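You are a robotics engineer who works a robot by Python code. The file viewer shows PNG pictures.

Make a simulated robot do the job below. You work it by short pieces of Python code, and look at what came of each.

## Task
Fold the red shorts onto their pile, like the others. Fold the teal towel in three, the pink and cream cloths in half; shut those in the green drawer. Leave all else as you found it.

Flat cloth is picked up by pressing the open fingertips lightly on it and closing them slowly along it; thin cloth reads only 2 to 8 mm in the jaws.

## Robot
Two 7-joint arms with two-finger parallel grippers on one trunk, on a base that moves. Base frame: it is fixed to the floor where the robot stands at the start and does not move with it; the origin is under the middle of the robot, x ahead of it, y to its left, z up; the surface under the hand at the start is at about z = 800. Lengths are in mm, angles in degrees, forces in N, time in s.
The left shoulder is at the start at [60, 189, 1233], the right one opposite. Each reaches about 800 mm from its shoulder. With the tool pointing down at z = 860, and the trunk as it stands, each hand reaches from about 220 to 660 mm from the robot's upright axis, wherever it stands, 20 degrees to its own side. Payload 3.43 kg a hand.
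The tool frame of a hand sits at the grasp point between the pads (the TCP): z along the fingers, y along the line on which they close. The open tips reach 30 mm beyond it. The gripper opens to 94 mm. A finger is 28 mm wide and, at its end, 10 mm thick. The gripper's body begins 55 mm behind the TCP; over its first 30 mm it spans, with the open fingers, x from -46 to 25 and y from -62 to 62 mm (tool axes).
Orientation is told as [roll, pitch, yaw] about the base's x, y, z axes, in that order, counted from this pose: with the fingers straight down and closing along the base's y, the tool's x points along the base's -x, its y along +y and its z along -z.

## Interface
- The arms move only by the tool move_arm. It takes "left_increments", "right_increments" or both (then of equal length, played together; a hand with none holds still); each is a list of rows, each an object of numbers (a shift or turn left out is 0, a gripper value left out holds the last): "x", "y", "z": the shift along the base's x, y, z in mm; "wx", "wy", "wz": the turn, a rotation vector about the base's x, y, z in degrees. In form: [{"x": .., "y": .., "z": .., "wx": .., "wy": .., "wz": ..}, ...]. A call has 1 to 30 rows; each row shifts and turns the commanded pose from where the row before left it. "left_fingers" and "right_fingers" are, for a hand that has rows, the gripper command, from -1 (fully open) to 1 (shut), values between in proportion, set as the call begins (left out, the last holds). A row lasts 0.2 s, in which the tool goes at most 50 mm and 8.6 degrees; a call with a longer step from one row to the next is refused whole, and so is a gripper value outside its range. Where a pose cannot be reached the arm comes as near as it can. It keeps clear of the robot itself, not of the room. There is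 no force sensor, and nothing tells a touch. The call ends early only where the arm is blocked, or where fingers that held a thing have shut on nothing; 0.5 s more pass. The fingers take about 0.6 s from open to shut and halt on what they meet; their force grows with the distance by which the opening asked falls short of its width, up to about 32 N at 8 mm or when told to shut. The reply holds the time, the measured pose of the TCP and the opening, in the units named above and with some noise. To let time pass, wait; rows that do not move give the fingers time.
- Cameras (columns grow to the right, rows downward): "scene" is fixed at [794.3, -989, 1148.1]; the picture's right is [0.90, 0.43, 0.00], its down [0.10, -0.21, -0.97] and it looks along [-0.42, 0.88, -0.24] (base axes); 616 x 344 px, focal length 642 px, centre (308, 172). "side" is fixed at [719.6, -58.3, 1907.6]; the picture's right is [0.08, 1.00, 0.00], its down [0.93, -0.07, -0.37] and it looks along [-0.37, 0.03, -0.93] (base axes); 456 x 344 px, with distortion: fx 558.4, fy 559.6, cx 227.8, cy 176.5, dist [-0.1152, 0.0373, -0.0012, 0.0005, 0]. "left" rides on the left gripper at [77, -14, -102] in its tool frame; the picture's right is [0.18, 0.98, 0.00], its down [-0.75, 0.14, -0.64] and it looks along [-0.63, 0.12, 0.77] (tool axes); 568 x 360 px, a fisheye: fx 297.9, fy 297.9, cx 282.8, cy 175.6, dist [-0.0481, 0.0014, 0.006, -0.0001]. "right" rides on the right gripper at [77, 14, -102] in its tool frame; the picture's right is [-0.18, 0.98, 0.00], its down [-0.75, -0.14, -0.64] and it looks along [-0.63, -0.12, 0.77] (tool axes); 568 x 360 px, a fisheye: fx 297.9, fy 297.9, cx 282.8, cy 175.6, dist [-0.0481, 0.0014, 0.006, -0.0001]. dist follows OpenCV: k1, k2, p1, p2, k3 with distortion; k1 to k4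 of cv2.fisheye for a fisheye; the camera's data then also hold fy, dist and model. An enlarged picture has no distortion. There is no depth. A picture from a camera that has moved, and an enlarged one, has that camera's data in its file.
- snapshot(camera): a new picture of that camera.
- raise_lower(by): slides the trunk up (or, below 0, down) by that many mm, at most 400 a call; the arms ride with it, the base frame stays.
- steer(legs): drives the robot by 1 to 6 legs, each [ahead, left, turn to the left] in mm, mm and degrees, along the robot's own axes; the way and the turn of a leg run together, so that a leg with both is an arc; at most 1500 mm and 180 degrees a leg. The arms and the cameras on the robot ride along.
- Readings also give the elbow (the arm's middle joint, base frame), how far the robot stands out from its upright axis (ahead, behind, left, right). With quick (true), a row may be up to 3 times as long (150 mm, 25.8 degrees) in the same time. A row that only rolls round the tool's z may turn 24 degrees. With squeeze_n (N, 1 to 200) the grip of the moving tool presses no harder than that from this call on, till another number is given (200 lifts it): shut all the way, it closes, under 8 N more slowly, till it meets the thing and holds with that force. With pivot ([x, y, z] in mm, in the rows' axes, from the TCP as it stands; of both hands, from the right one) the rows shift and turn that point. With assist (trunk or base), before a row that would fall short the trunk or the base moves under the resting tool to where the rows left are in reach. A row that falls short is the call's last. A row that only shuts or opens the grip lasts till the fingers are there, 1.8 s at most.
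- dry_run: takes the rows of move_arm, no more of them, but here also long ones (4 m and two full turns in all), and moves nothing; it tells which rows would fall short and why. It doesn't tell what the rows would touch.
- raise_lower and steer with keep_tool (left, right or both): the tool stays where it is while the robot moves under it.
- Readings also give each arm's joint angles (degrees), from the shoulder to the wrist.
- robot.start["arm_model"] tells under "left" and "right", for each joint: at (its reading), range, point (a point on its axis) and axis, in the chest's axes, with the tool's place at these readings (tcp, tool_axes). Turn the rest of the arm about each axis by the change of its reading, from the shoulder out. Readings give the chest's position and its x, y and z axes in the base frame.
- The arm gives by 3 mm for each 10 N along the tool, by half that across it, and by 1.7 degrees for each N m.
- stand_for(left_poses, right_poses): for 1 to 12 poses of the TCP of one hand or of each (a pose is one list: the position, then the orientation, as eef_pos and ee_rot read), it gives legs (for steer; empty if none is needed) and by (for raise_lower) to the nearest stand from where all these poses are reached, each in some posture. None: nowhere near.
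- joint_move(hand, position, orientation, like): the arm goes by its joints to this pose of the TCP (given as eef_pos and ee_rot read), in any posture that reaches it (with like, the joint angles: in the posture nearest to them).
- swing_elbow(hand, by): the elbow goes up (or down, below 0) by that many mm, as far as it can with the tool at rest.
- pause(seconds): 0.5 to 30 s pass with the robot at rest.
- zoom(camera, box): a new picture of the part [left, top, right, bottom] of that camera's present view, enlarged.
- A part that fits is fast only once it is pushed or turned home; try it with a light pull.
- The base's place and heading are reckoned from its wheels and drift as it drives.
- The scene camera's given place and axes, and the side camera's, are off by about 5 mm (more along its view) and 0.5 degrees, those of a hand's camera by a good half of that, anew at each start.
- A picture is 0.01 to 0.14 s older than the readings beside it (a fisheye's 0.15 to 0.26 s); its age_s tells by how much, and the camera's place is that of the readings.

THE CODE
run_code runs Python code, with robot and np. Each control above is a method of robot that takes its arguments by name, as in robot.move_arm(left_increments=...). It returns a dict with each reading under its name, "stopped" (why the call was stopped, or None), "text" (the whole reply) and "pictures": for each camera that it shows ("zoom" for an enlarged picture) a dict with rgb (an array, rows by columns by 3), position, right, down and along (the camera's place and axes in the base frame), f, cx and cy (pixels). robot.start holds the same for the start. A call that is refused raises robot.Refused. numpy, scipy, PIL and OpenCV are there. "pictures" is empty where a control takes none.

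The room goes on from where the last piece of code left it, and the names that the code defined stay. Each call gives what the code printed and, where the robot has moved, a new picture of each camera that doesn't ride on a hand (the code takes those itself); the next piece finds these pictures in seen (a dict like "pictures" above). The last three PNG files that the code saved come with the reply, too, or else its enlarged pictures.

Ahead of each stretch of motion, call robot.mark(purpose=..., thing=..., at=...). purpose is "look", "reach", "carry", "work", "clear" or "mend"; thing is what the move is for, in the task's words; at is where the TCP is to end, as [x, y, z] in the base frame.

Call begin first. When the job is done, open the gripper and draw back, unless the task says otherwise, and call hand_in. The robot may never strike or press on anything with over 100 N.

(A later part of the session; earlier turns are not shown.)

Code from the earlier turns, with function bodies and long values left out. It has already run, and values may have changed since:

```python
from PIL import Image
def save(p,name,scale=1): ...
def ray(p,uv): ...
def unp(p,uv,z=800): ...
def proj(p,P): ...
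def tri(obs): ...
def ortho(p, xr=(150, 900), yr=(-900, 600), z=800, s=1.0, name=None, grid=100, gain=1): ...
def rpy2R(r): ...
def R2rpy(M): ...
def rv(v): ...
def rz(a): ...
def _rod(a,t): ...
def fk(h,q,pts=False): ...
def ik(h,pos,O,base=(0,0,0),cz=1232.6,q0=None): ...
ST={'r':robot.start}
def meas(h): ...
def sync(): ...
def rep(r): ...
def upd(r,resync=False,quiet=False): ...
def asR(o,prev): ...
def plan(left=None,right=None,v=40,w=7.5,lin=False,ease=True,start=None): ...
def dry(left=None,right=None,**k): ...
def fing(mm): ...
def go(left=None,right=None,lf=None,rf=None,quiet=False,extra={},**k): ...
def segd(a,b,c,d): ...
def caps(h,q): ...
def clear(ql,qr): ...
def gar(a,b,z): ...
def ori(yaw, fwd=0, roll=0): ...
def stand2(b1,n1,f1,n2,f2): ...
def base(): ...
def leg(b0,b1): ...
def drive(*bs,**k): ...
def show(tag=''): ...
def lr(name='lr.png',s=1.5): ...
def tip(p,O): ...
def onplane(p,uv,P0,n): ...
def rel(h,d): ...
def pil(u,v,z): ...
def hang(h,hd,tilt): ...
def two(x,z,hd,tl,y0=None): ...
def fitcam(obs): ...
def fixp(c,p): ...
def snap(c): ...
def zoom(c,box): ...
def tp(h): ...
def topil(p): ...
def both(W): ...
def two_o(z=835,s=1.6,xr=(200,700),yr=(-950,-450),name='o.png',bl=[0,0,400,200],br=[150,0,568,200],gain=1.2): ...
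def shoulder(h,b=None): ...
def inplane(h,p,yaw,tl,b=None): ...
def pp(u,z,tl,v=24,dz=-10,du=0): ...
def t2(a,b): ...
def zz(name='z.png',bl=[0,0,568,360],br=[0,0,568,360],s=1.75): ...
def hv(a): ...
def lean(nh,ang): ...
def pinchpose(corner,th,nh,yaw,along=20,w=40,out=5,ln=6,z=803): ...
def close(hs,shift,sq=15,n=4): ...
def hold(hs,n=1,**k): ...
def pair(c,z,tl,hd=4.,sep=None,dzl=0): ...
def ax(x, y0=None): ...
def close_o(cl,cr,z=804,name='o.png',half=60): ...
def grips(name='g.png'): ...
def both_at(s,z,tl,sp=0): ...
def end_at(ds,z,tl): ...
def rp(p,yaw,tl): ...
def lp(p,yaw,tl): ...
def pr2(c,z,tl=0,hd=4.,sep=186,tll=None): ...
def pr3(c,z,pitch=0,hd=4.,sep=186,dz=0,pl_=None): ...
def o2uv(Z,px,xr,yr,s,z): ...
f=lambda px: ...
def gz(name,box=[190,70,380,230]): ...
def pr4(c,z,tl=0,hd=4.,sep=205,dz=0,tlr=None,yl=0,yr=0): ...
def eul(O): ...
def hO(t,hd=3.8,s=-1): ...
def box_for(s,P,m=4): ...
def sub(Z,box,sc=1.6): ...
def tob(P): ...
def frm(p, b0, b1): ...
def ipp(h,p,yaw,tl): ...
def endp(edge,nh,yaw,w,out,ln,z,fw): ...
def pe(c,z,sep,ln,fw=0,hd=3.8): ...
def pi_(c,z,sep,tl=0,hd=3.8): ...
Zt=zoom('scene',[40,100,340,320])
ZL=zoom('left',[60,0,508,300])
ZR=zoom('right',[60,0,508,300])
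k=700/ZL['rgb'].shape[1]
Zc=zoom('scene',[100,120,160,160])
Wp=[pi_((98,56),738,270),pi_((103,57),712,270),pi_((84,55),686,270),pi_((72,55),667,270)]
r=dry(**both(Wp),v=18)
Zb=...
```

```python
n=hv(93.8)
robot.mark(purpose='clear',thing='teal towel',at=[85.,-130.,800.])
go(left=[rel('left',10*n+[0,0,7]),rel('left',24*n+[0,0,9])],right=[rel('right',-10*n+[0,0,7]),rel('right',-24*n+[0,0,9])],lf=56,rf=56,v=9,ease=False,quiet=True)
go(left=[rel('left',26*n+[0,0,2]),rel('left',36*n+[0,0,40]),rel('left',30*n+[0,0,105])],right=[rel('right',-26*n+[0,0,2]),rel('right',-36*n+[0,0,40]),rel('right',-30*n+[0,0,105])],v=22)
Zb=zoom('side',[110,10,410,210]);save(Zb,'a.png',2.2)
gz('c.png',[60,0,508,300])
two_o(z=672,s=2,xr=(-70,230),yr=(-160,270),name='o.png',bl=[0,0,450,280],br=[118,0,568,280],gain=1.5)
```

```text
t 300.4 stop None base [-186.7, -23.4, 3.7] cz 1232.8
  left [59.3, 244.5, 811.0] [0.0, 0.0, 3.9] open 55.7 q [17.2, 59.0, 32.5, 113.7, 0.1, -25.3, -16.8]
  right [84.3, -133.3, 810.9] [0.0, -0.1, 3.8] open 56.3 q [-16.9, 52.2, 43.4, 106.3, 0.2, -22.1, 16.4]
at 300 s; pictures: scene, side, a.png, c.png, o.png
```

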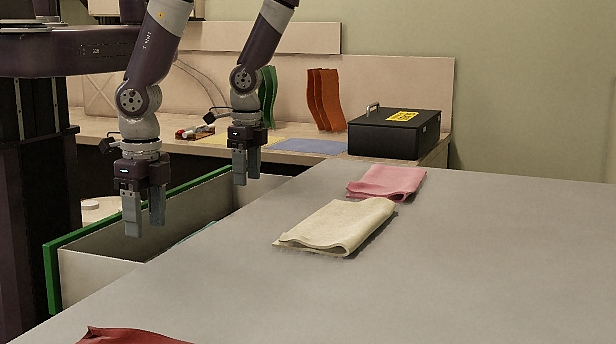

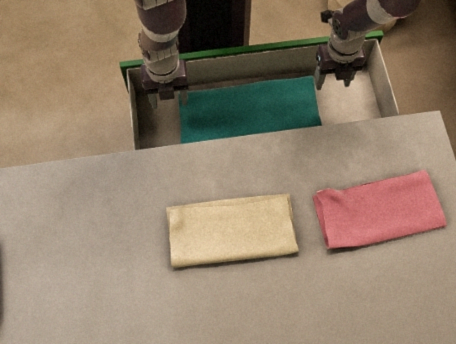

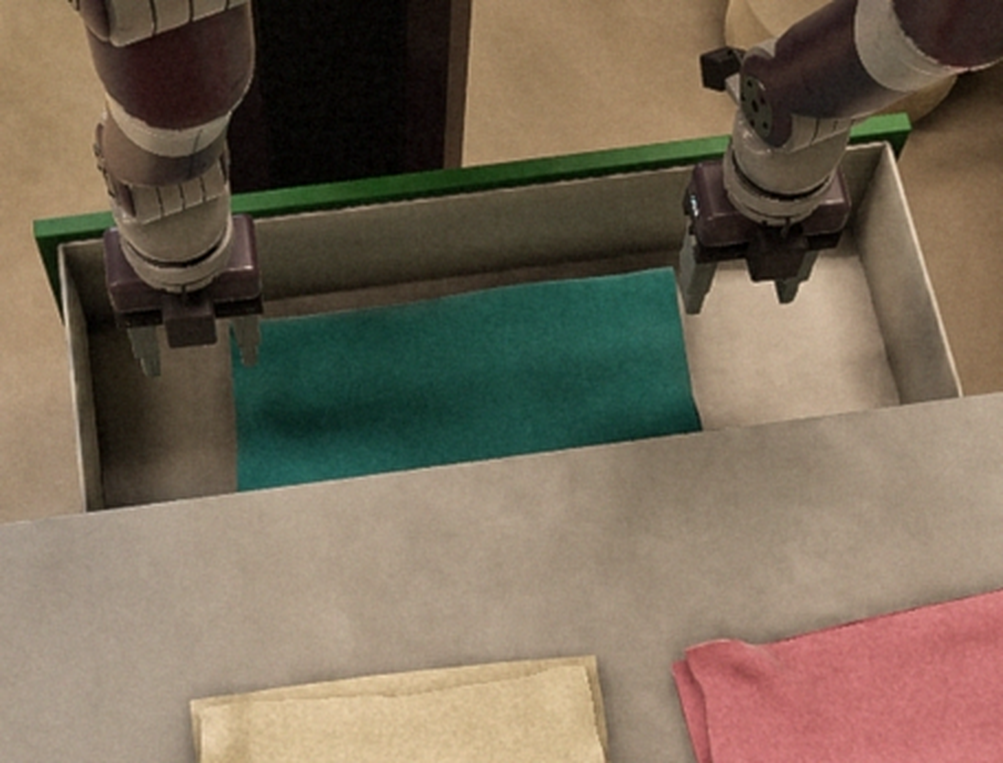

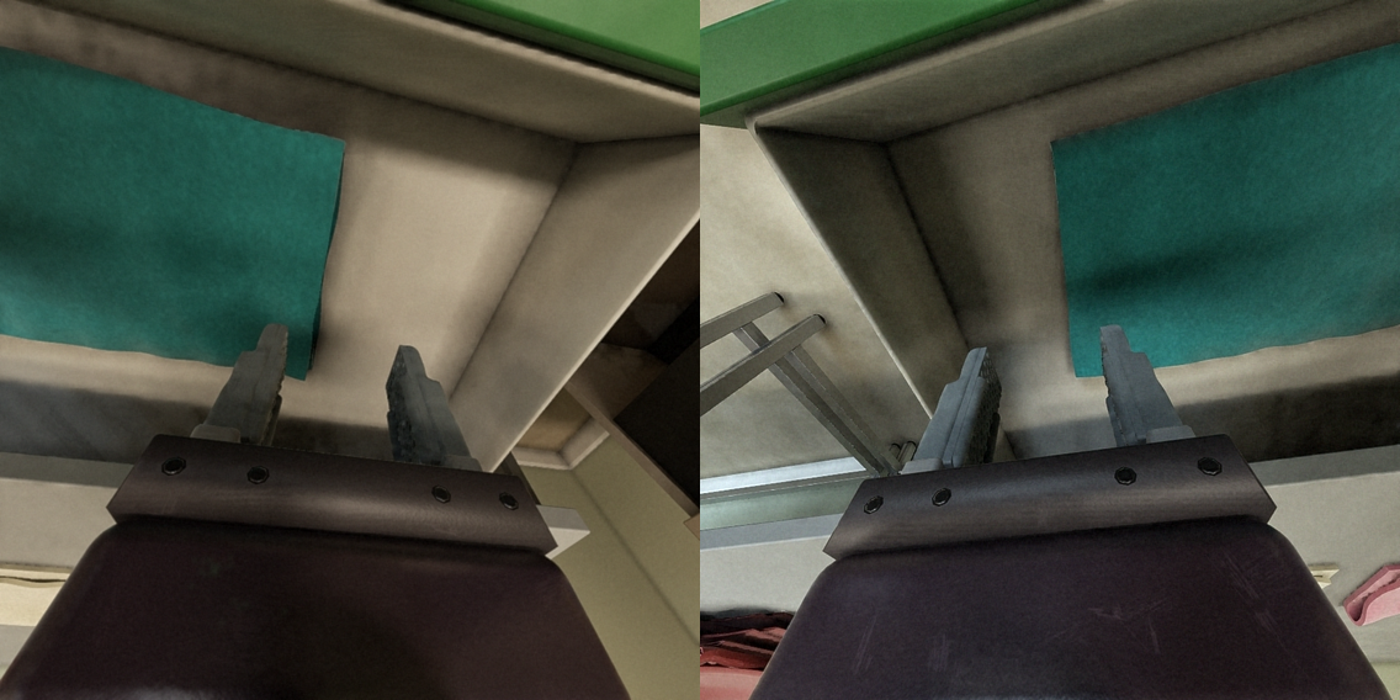

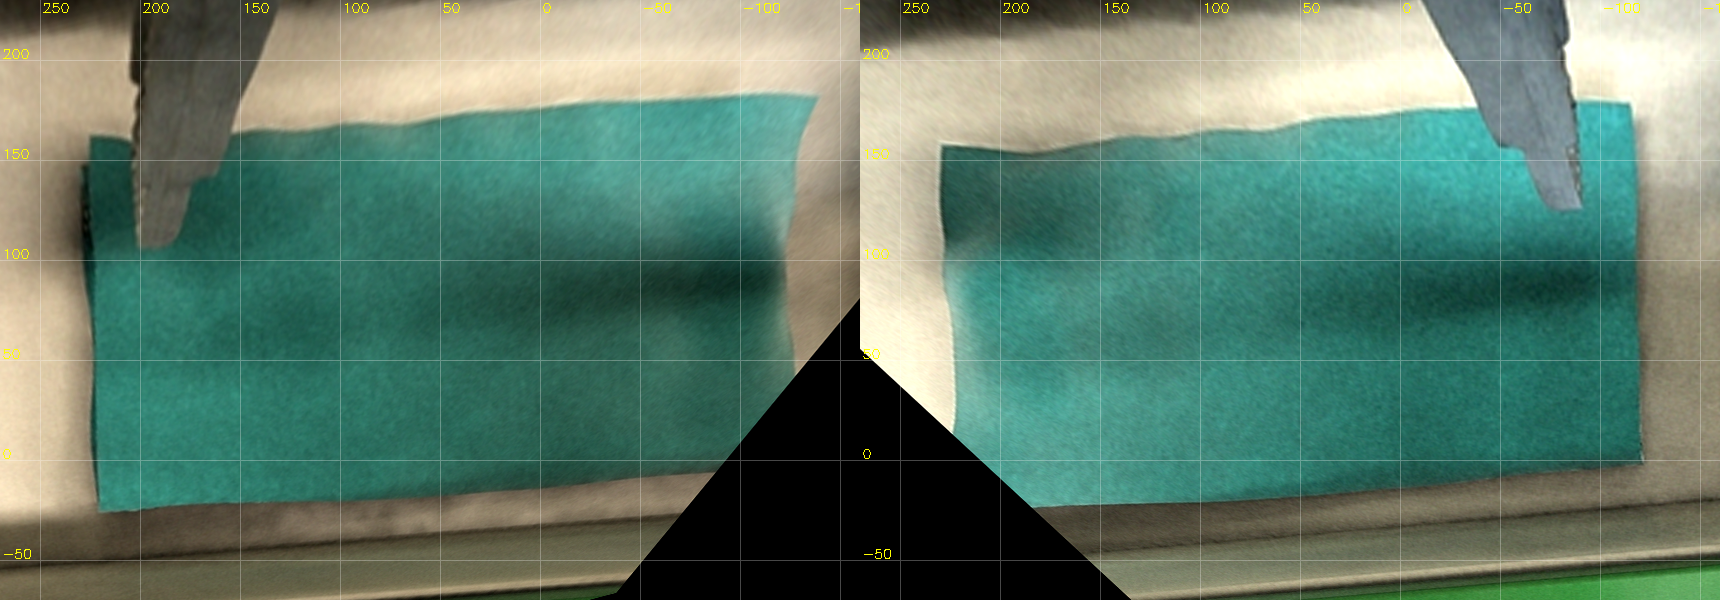

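```python
pL,OL=endp([403,103],-88,2,52,5,6,803,3);pR,OR=endp([412,-150],93,3,52,5,6,803,3)
Wp=[(rp_:=None) or (lp([85,225,838],3.5,0),rp([105,-133,838],3.5,0)),(lp([200,170,868],3,0),rp([215,-132,868],3,0)),(lp([320,112,874],2,1),rp([330,-130,874],3,1)),(tip(pL+[0,0,55],OL),tip(pR+[0,0,55],OR))]
r=dry(**both(Wp))
if 'every row' in r['text']:
    robot.mark(purpose='reach',thing='cream cloth',at=[float(x) for x in tip(pR,OR)[0]])
    go(**both(Wp),lf=52,rf=52)
    ZL=zoom('left',[130,0,440,240]);ZR=zoom('right',[130,0,440,240])
    a=ortho(ZL,xr=(320,500),yr=(10,170),z=806,s=4.4,grid=20,gain=1.0);b=ortho(ZR,xr=(320,500),yr=(-220,-60),z=806,s=4.4,grid=20,gain=1.0)
    Image.fromarray(np.hstack([a,b])).save('o.png')
    Zt=zoom('scene',[250,160,430,280]);save(Zt,'b.png',1.8)
```

```text
12 rows: every row is in reach
t 304.0 stop None base [-186.7, -23.4, 3.7] cz 1232.7
  left [402.8, 85.9, 887.3] [-6.1, -2.8, 2.2] open 51.8 q [-10.2, 78.7, -0.7, 58.0, 8.6, 40.4, 2.4]
  right [409.7, -132.2, 887.5] [5.8, -2.9, 2.9] open 52.4 q [-2.5, 71.7, 8.6, 58.9, 9.2, 37.8, -4.2]
at 304 s; pictures: scene, side, o.png, b.png
```

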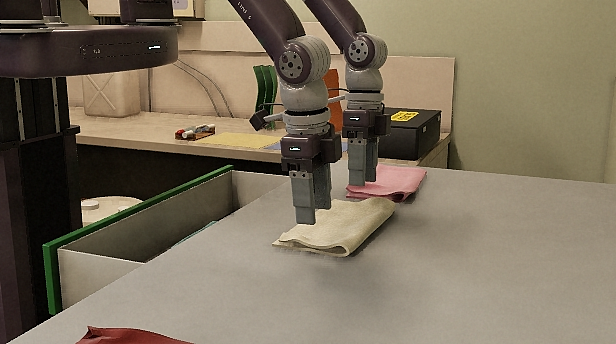

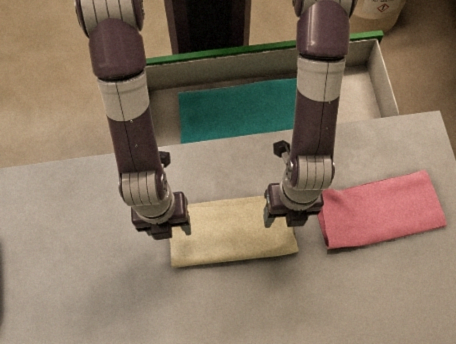

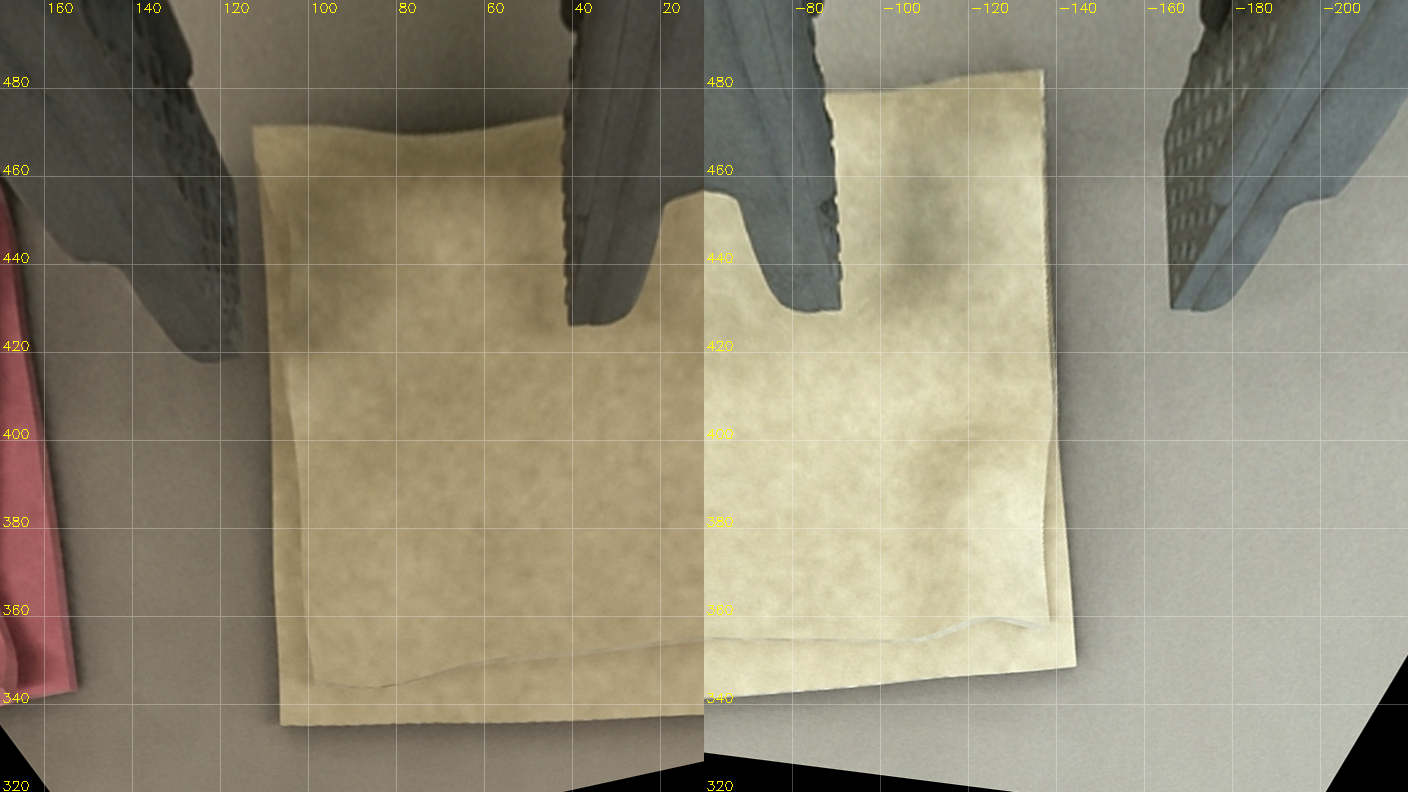

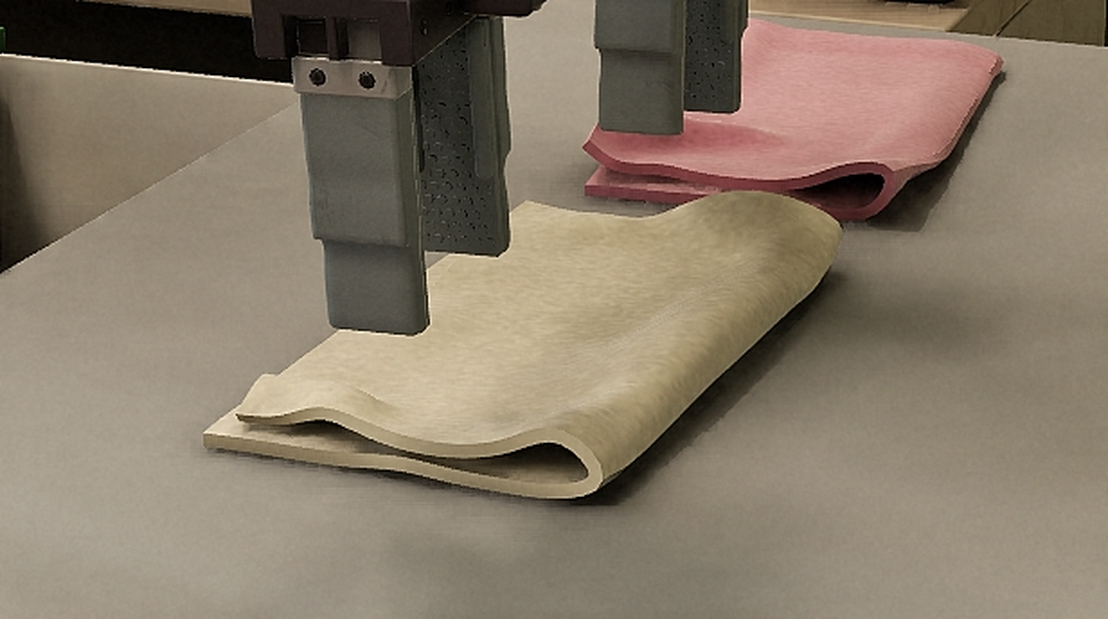

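```python
pL,OL=endp([395,109],-88,2,52,5,6,801.6,3);pR,OR=endp([409,-140.5],93.5,3.5,52,5,6,801.6,3)
Wp=[(tip(pL+[0,0,25],OL),tip(pR+[0,0,25],OR)),(tip(pL,OL),tip(pR,OR))]
go(**both(Wp),v=18,quiet=True);show('down');print(tp('left'),tp('right'))
gz('a.png',[150,40,420,250])
```

```text
down l: cmd [394.1  91.1 831.4] meas [394.8, 91.8, 835.8] rot [-6.0, -3.0, 2.3] op 51.8 | r: cmd [ 406.3 -122.8  831.4] meas [406.0, -122.1, 835.1] rot [6.0, -3.2, 3.4] op 52.4 |
[396.5  88.7 806. ] [ 407.5 -118.9  805.3]
at 305 s; pictures: scene, side, a.png
```

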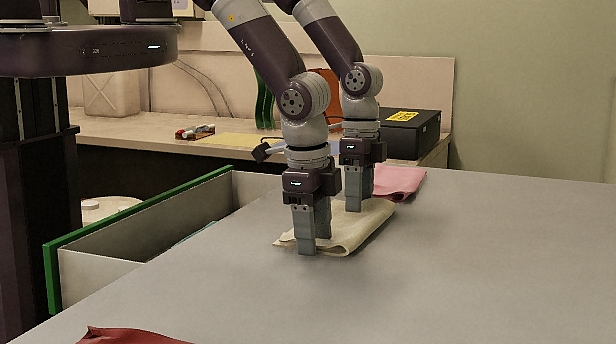

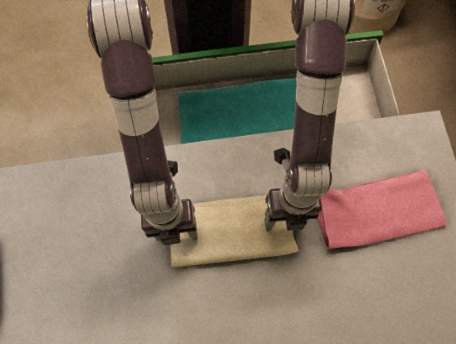

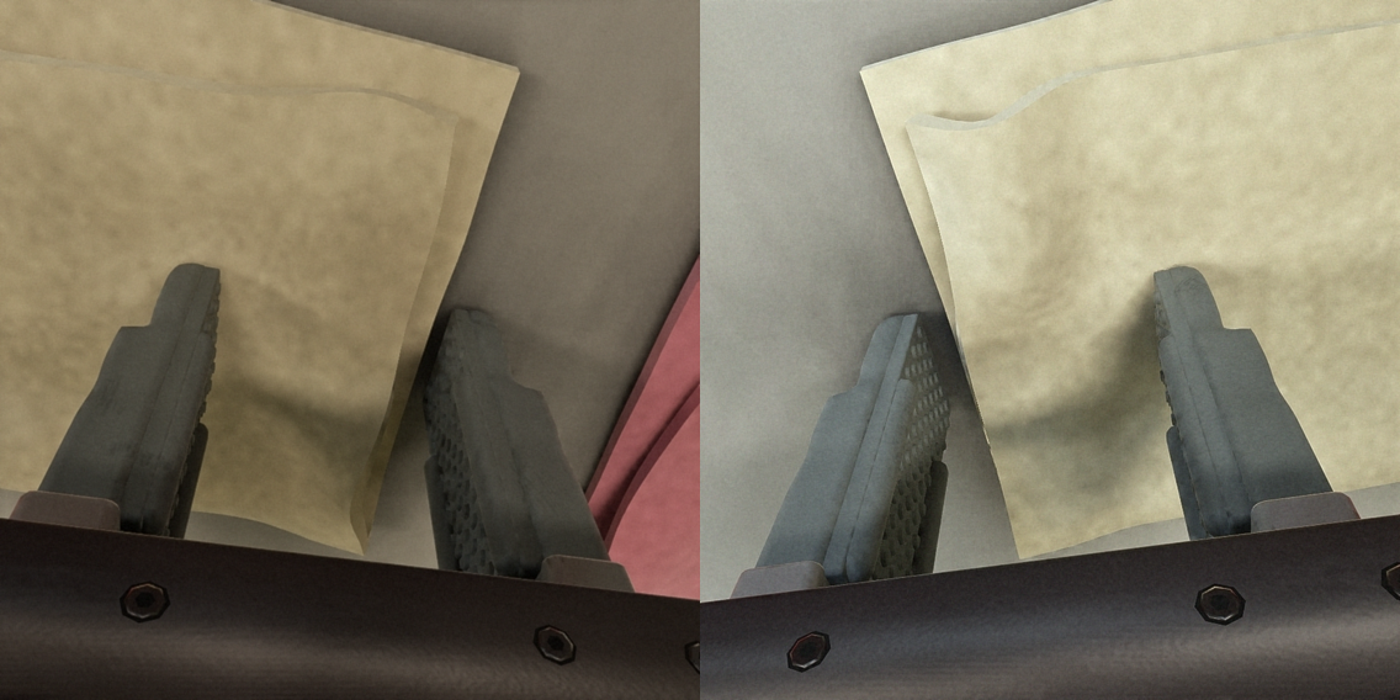

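```python
pL2=pL+13*hv(-88)+[0,0,0.3];pR2=pR+13*hv(93.5)
OL2=lean(-88,10)@ori(2,3);OR2=lean(93.5,10)@ori(3.5,3)
go(left=[tip(pL2,OL2)],right=[tip(pR2,OR2)],lf=0,rf=0,v=4.0,w=1.4,ease=False,extra=dict(squeeze_n=28),quiet=True);show('closed');print(tp('left'),tp('right'))
gz('a.png',[150,40,420,250])
if min(ST['r']['left_opening'],ST['r']['right_opening'])>7:
    robot.mark(purpose='carry',thing='cream cloth',at=[85.,-40.,715.])
    Wp=[(tip(pL2+[-2,1,28],OL2),tip(pR2+[-2,-1,28],OR2)),(tip(pL2+[-35,6,72],lean(-88,6)@ori(2,2)),tip(pR2+[-35,2,72],lean(93.5,6)@ori(3.5,2)))]
    go(**both(Wp),lf=0,rf=0,v=22,extra=dict(squeeze_n=200))
    gz('c.png',[100,0,470,260])
Zt=zoom('scene',[230,140,430,280]);save(Zt,'b.png',1.8)
```

```text
closed l: cmd [394.4  80.2 831.4] meas [395.3, 80.4, 835.5] rot [-10.4, -2.8, 2.3] op 14.6 | r: cmd [ 405.7 -111.9  831.1] meas [406.4, -109.6, 835.5] rot [10.6, -3.2, 3.1] op 13.4 |
[397.  75. 806.] [ 407.7 -104.   806.1]
t 308.3 stop None base [-186.7, -23.4, 3.7] cz 1232.6
  left [360.6, 83.4, 902.5] [-6.4, -2.1, 2.2] open 11.8 q [-10.9, 67.0, 5.8, 72.0, 11.2, 32.3, 0.2]
  right [371.7, -106.1, 902.7] [6.9, -2.0, 3.1] open 8.7 q [-5.6, 62.2, 14.1, 69.3, 12.5, 32.3, -4.6]
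at 308 s; pictures: scene, side, a.png, c.png, b.png
```

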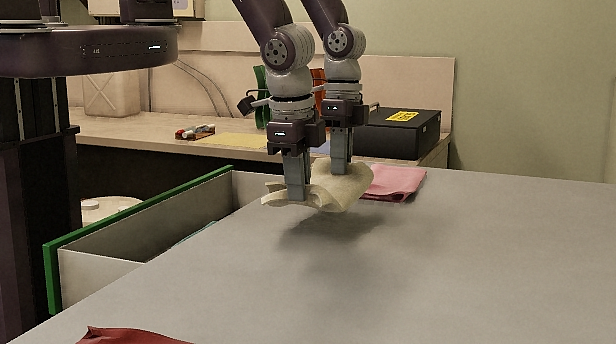

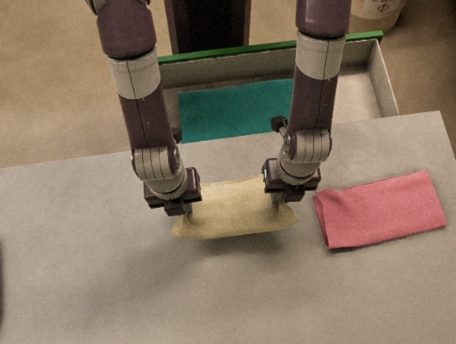

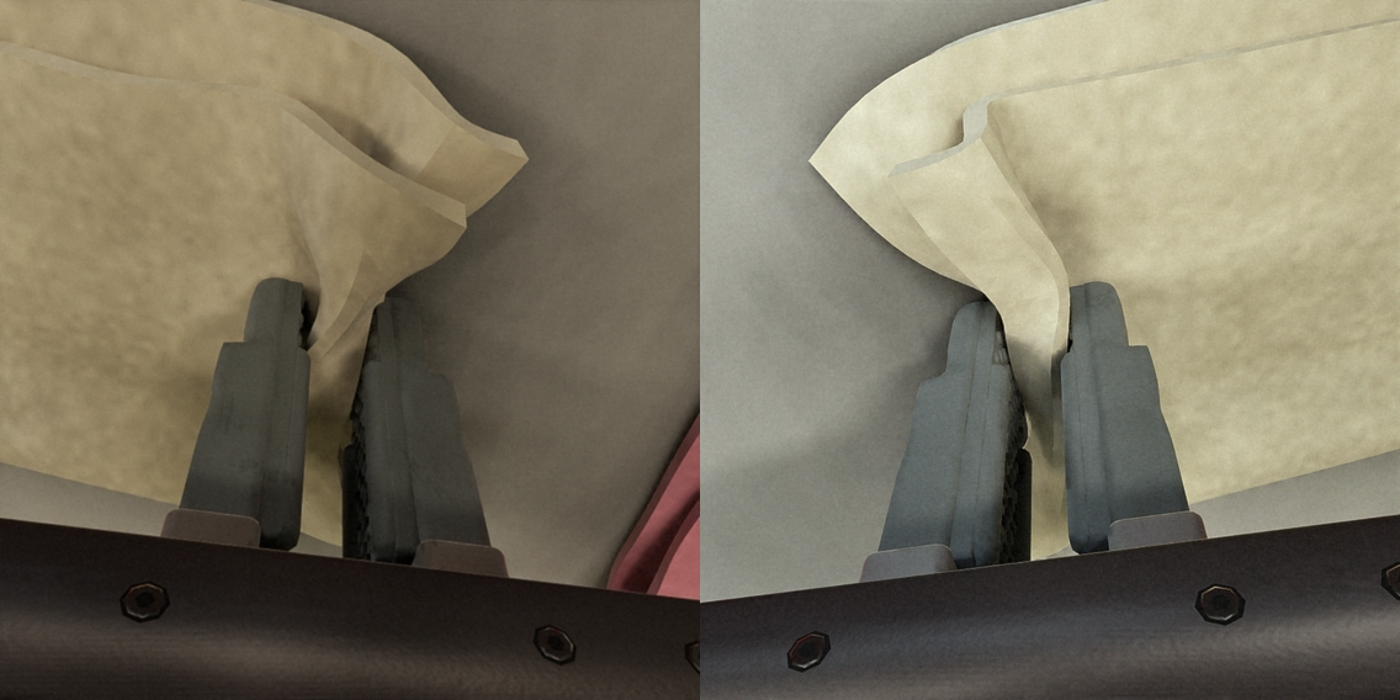

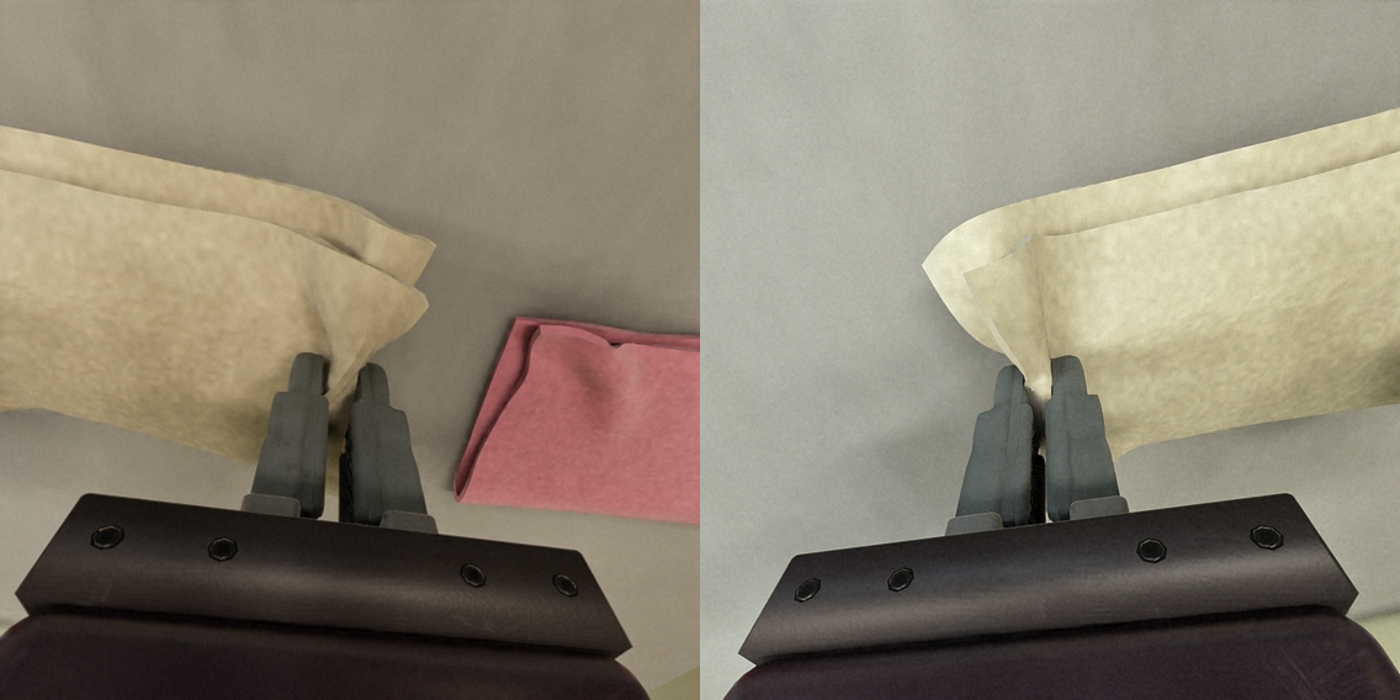

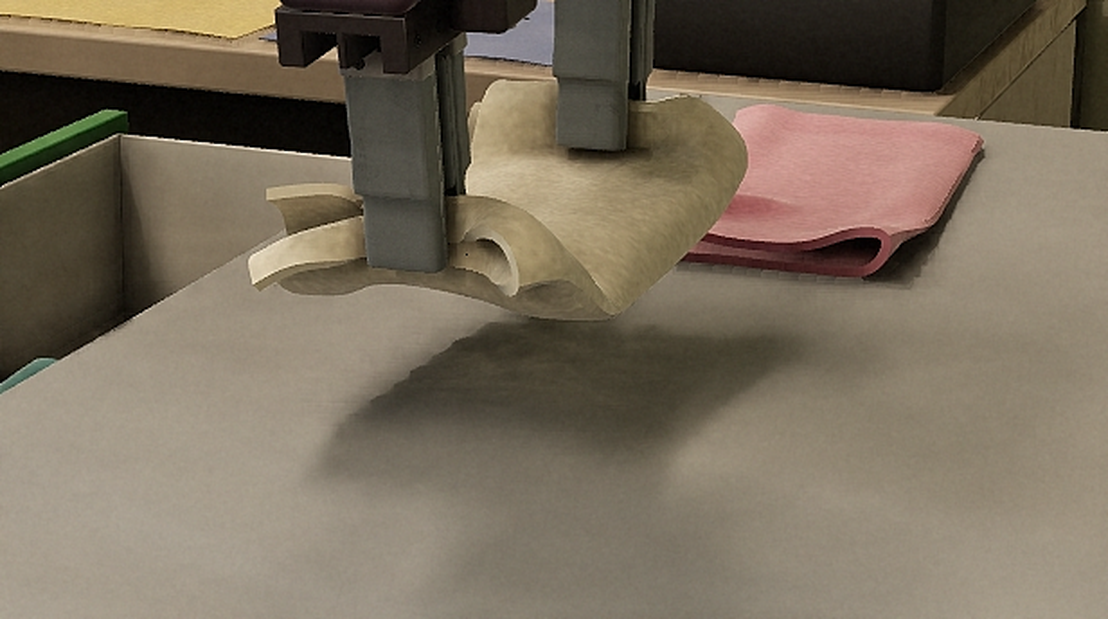

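```python
print(np.linalg.norm(tp('left')-tp('right')))
Wp=[pi_((265,12),874,186,1),pi_((150,40),862,186,0),pi_((90,50),825,186,0),pi_((88,51),750,186,0),pi_((90,52),714,186),pi_((76,51),684,186)]
r=dry(**both(Wp),v=32)
if 'every row' in r['text']:
    go(**both(Wp[:4]),v=32,quiet=True)
    go(**both(Wp[4:]),v=18)
    Zb=zoom('side',[110,10,410,210]);save(Zb,'a.png',2.2)
    gz('c.png',[60,0,508,300]);print(tp('left'),tp('right'))
```

```text
182.86010473194258
15 rows: every row is in reach
t 312.9 stop None base [-186.7, -23.4, 3.7] cz 1231.4
  left [70.6, 144.4, 712.8] [-0.6, 0.0, 3.9] open 11.8 q [-9.9, 78.6, 30.6, 96.3, -1.2, -25.8, 11.4]
  right [83.7, -38.1, 713.8] [0.8, -0.3, 3.8] open 8.7 q [-36.7, 72.3, 38.7, 82.5, -1.8, -14.3, 38.1]
[ 70.6 144.1 682.8] [ 83.8 -37.7 683.8]
at 313 s; pictures: scene, side, a.png, c.png
```

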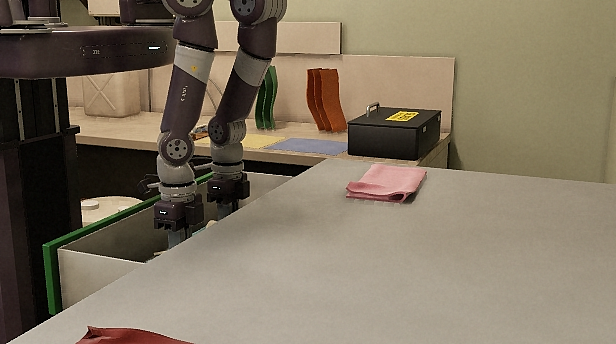

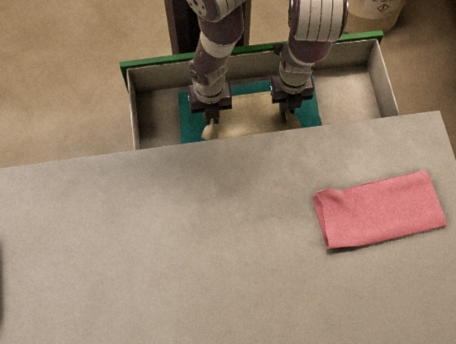

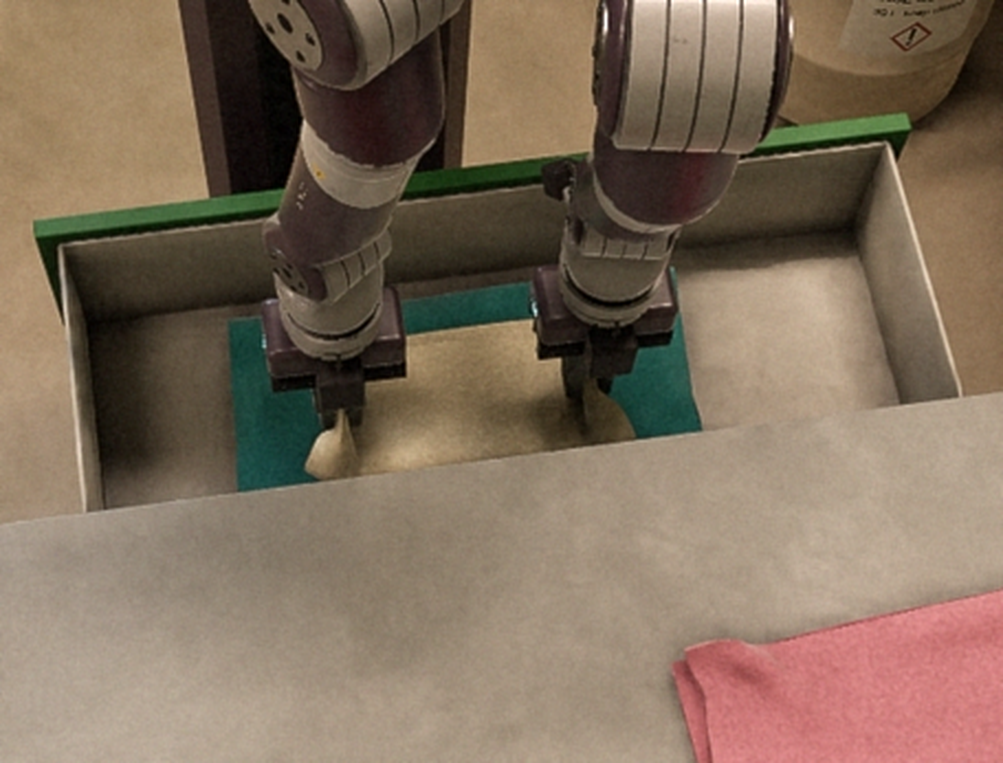

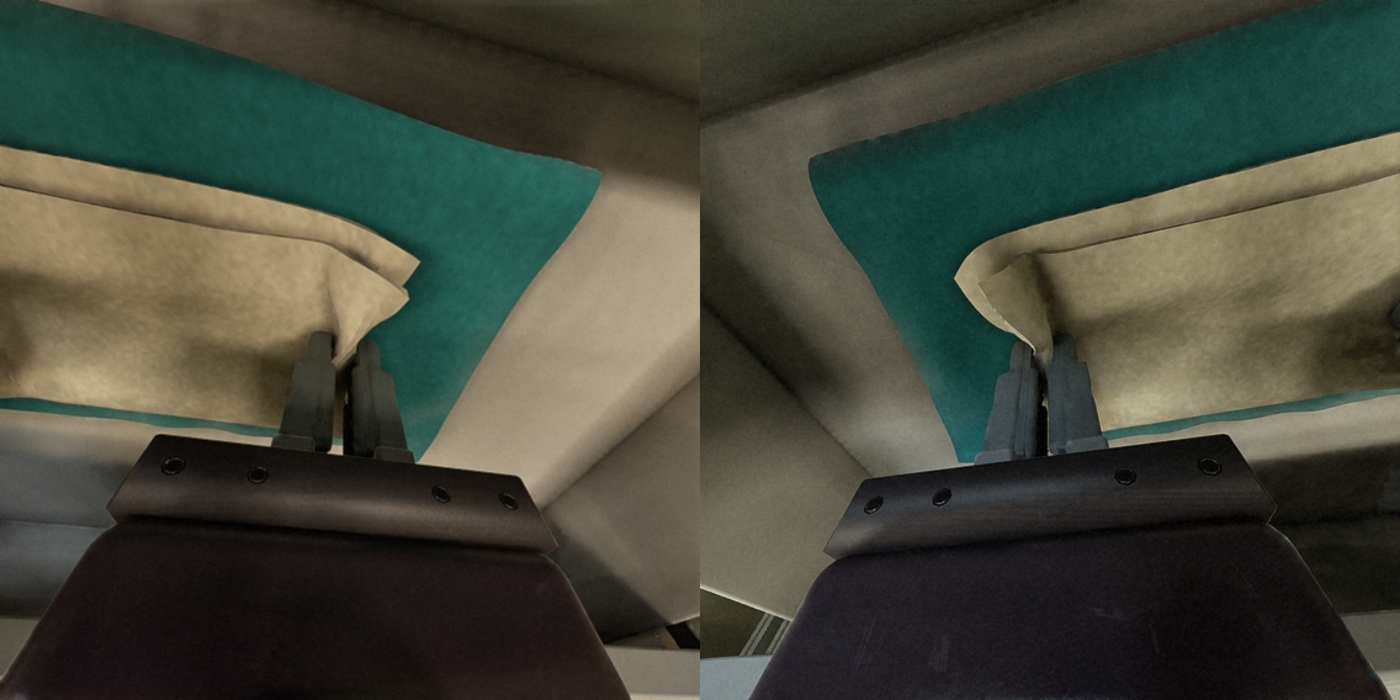

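```python
robot.mark(purpose='clear',thing='cream cloth',at=[85.,-85.,815.])
go(left=[rel('left',8*n+[0,0,0]),rel('left',20*n+[0,0,1])],right=[rel('right',-8*n+[0,0,0]),rel('right',-20*n+[0,0,1])],lf=48,rf=48,v=8,ease=False,quiet=True)
go(left=[rel('left',24*n+[0,0,2]),rel('left',32*n+[0,0,38]),rel('left',30*n+[3,0,105])],right=[rel('right',-24*n+[0,0,2]),rel('right',-32*n+[0,0,38]),rel('right',-30*n+[3,0,105])],v=22)
gz('c.png',[60,0,508,300])
two_o(z=684,s=2.4,xr=(-40,200),yr=(-130,240),name='o.png',bl=[0,0,450,280],br=[118,0,568,280],gain=1.3)
```

```text
t 316.2 stop None base [-186.7, -23.4, 3.7] cz 1231.3
  left [69.8, 194.3, 819.4] [0.0, 0.2, 3.9] open 47.6 q [3.2, 56.9, 32.7, 115.5, 0.1, -24.9, -2.8]
  right [88.6, -91.1, 819.6] [0.1, 0.0, 3.8] open 47.6 q [-26.3, 49.1, 43.2, 104.3, -0.1, -16.8, 26.0]
at 316 s; pictures: scene, side, c.png, o.png
```

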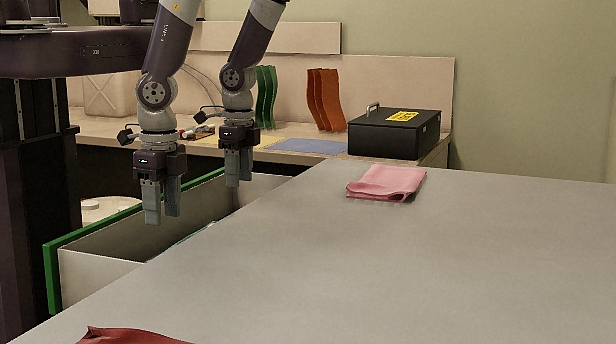

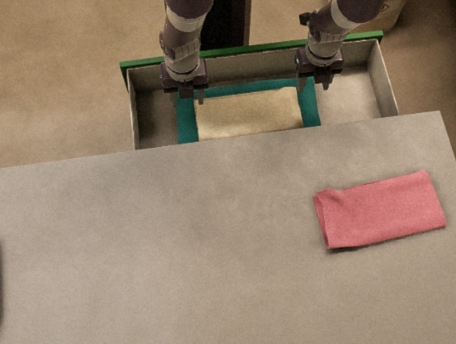

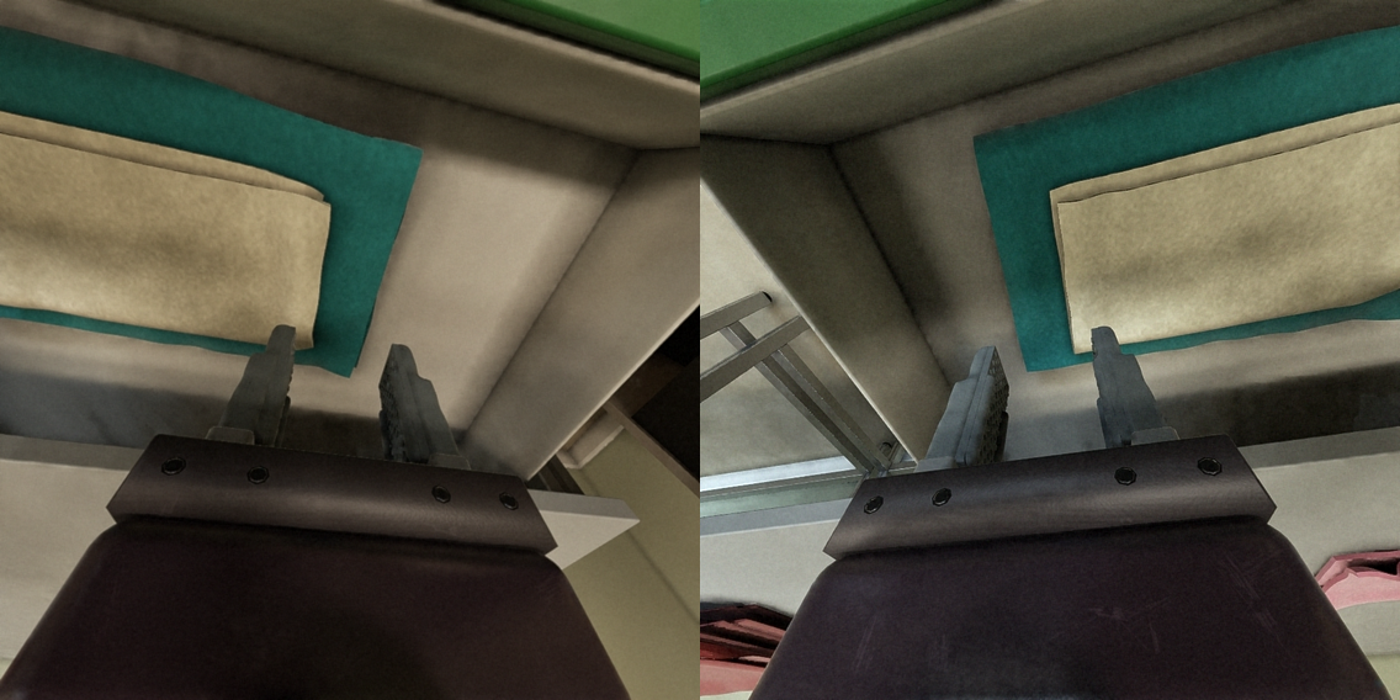

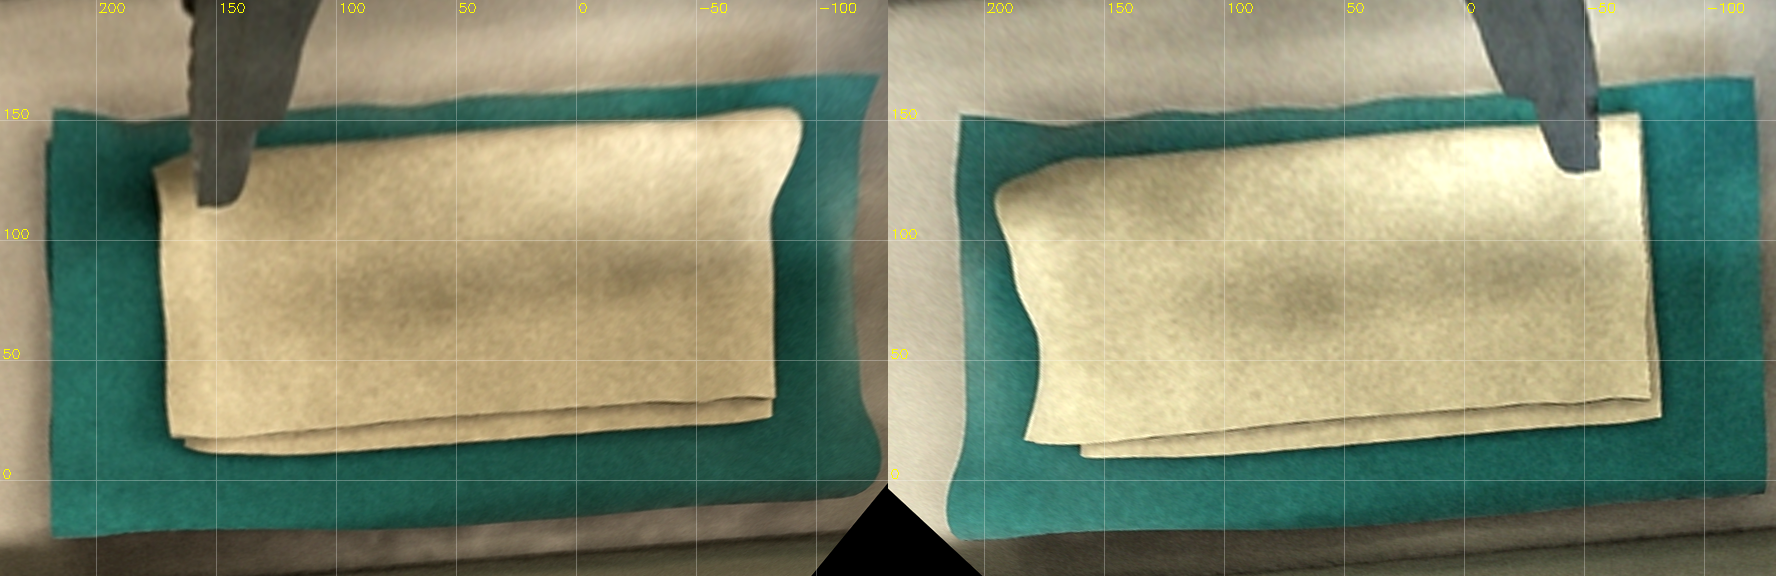

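```python
Z1=zoom('left',[200,10,350,200]);save(Z1,'a.png',1.4)
Z2=zoom('right',[440,0,568,170]);save(Z2,'b.png',1.4)
Z3=zoom('side',[250,70,330,140]);save(Z3,'c.png',1.8)
```

```text
at 316 s; pictures: a.png, b.png, c.png
```

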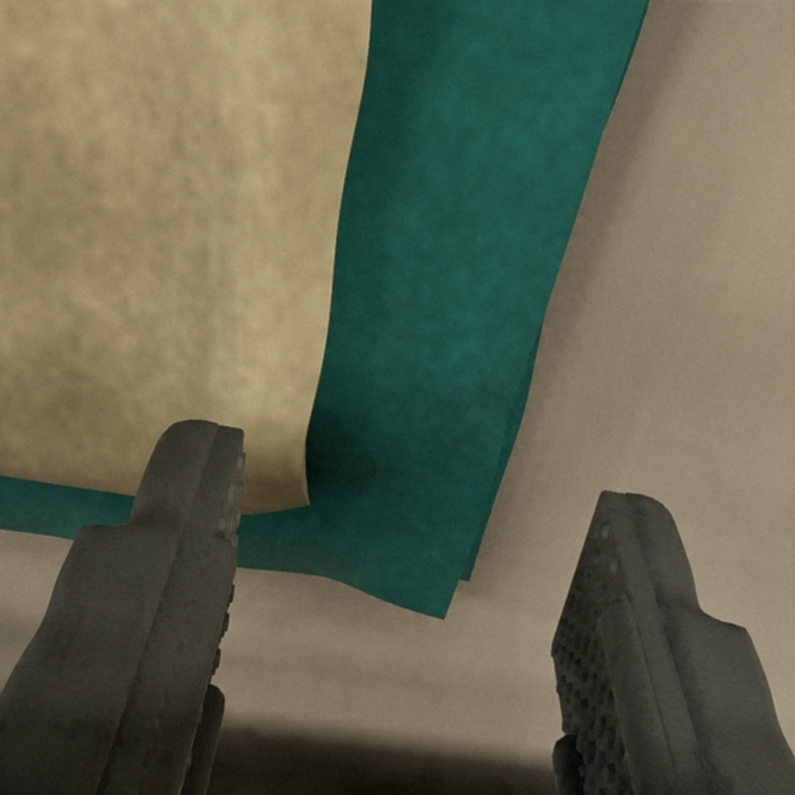

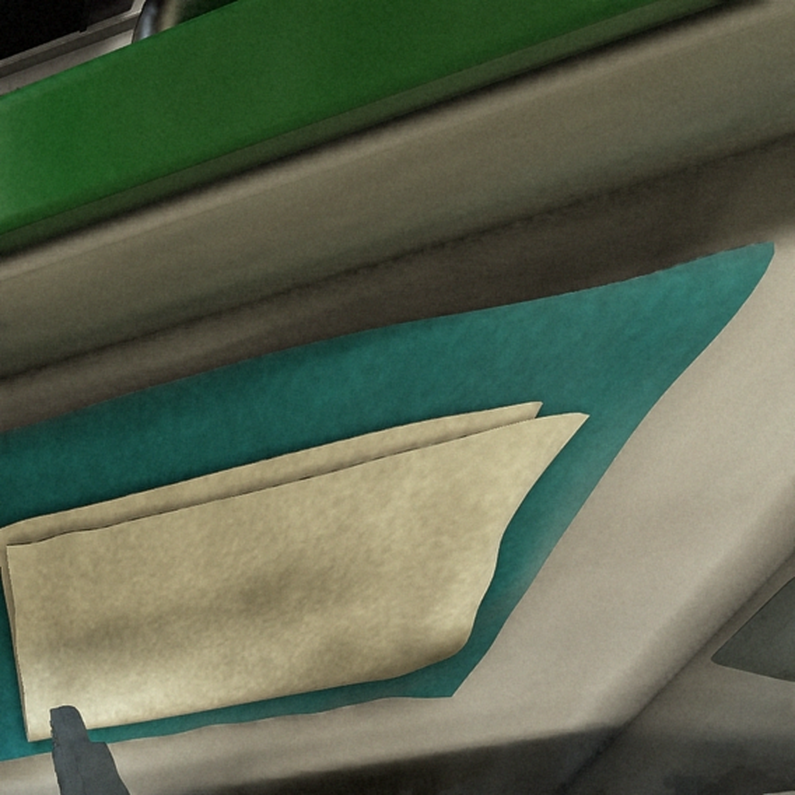

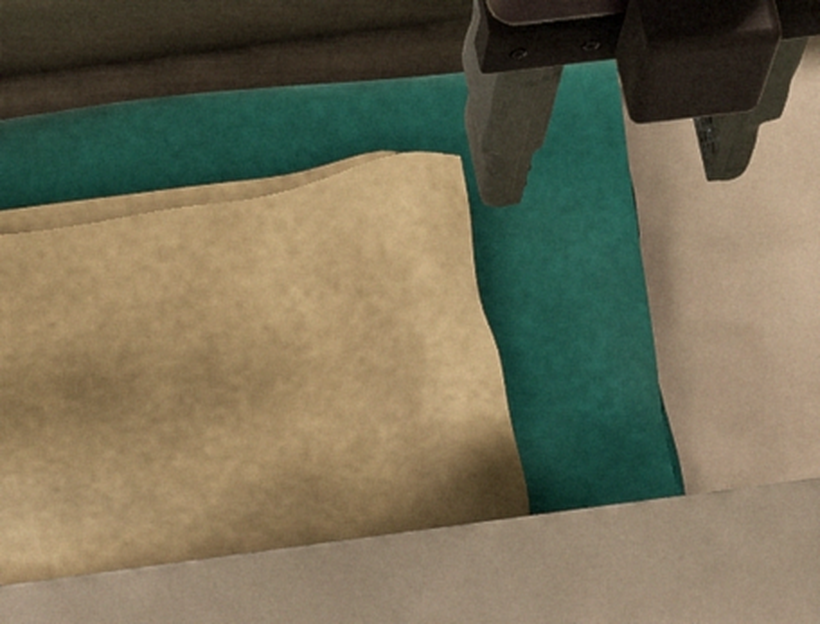

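```python
robot.mark(purpose='reach',thing='pink cloth',at=[398.,195.,835.])
drive((-186,134,3.8))
sl=snap('left');u=proj(sl,np.array([[70,170,690.]]))[0];print(u)
Z1=zoom('left',[max(0,u[0]-75),max(0,u[1]-85),u[0]+75,u[1]+85]);save(Z1,'a.png',1.6)
Z3=zoom('side',[300,155,456,270]);ortho(Z3,xr=(270,490),yr=(130,450),z=806,s=3,name='c.png',grid=20,gain=1.2)
```

```text
legs [[11.0, 157.0, 0.1]]
t 318.0 stop None base [-183.4, 130.5, 3.3] cz 1231.2
  left [72.2, 350.1, 818.8] [-0.1, 0.2, 3.9] open 47.6 q [3.2, 56.9, 32.7, 115.5, 0.0, -24.9, -2.8]
  right [90.2, 65.0, 819.9] [0.0, 0.0, 3.8] open 47.6 q [-26.4, 49.1, 43.1, 104.4, -0.1, -16.7, 26.1]
[90.2 38.4]
at 318 s; pictures: scene, side, a.png, c.png
```

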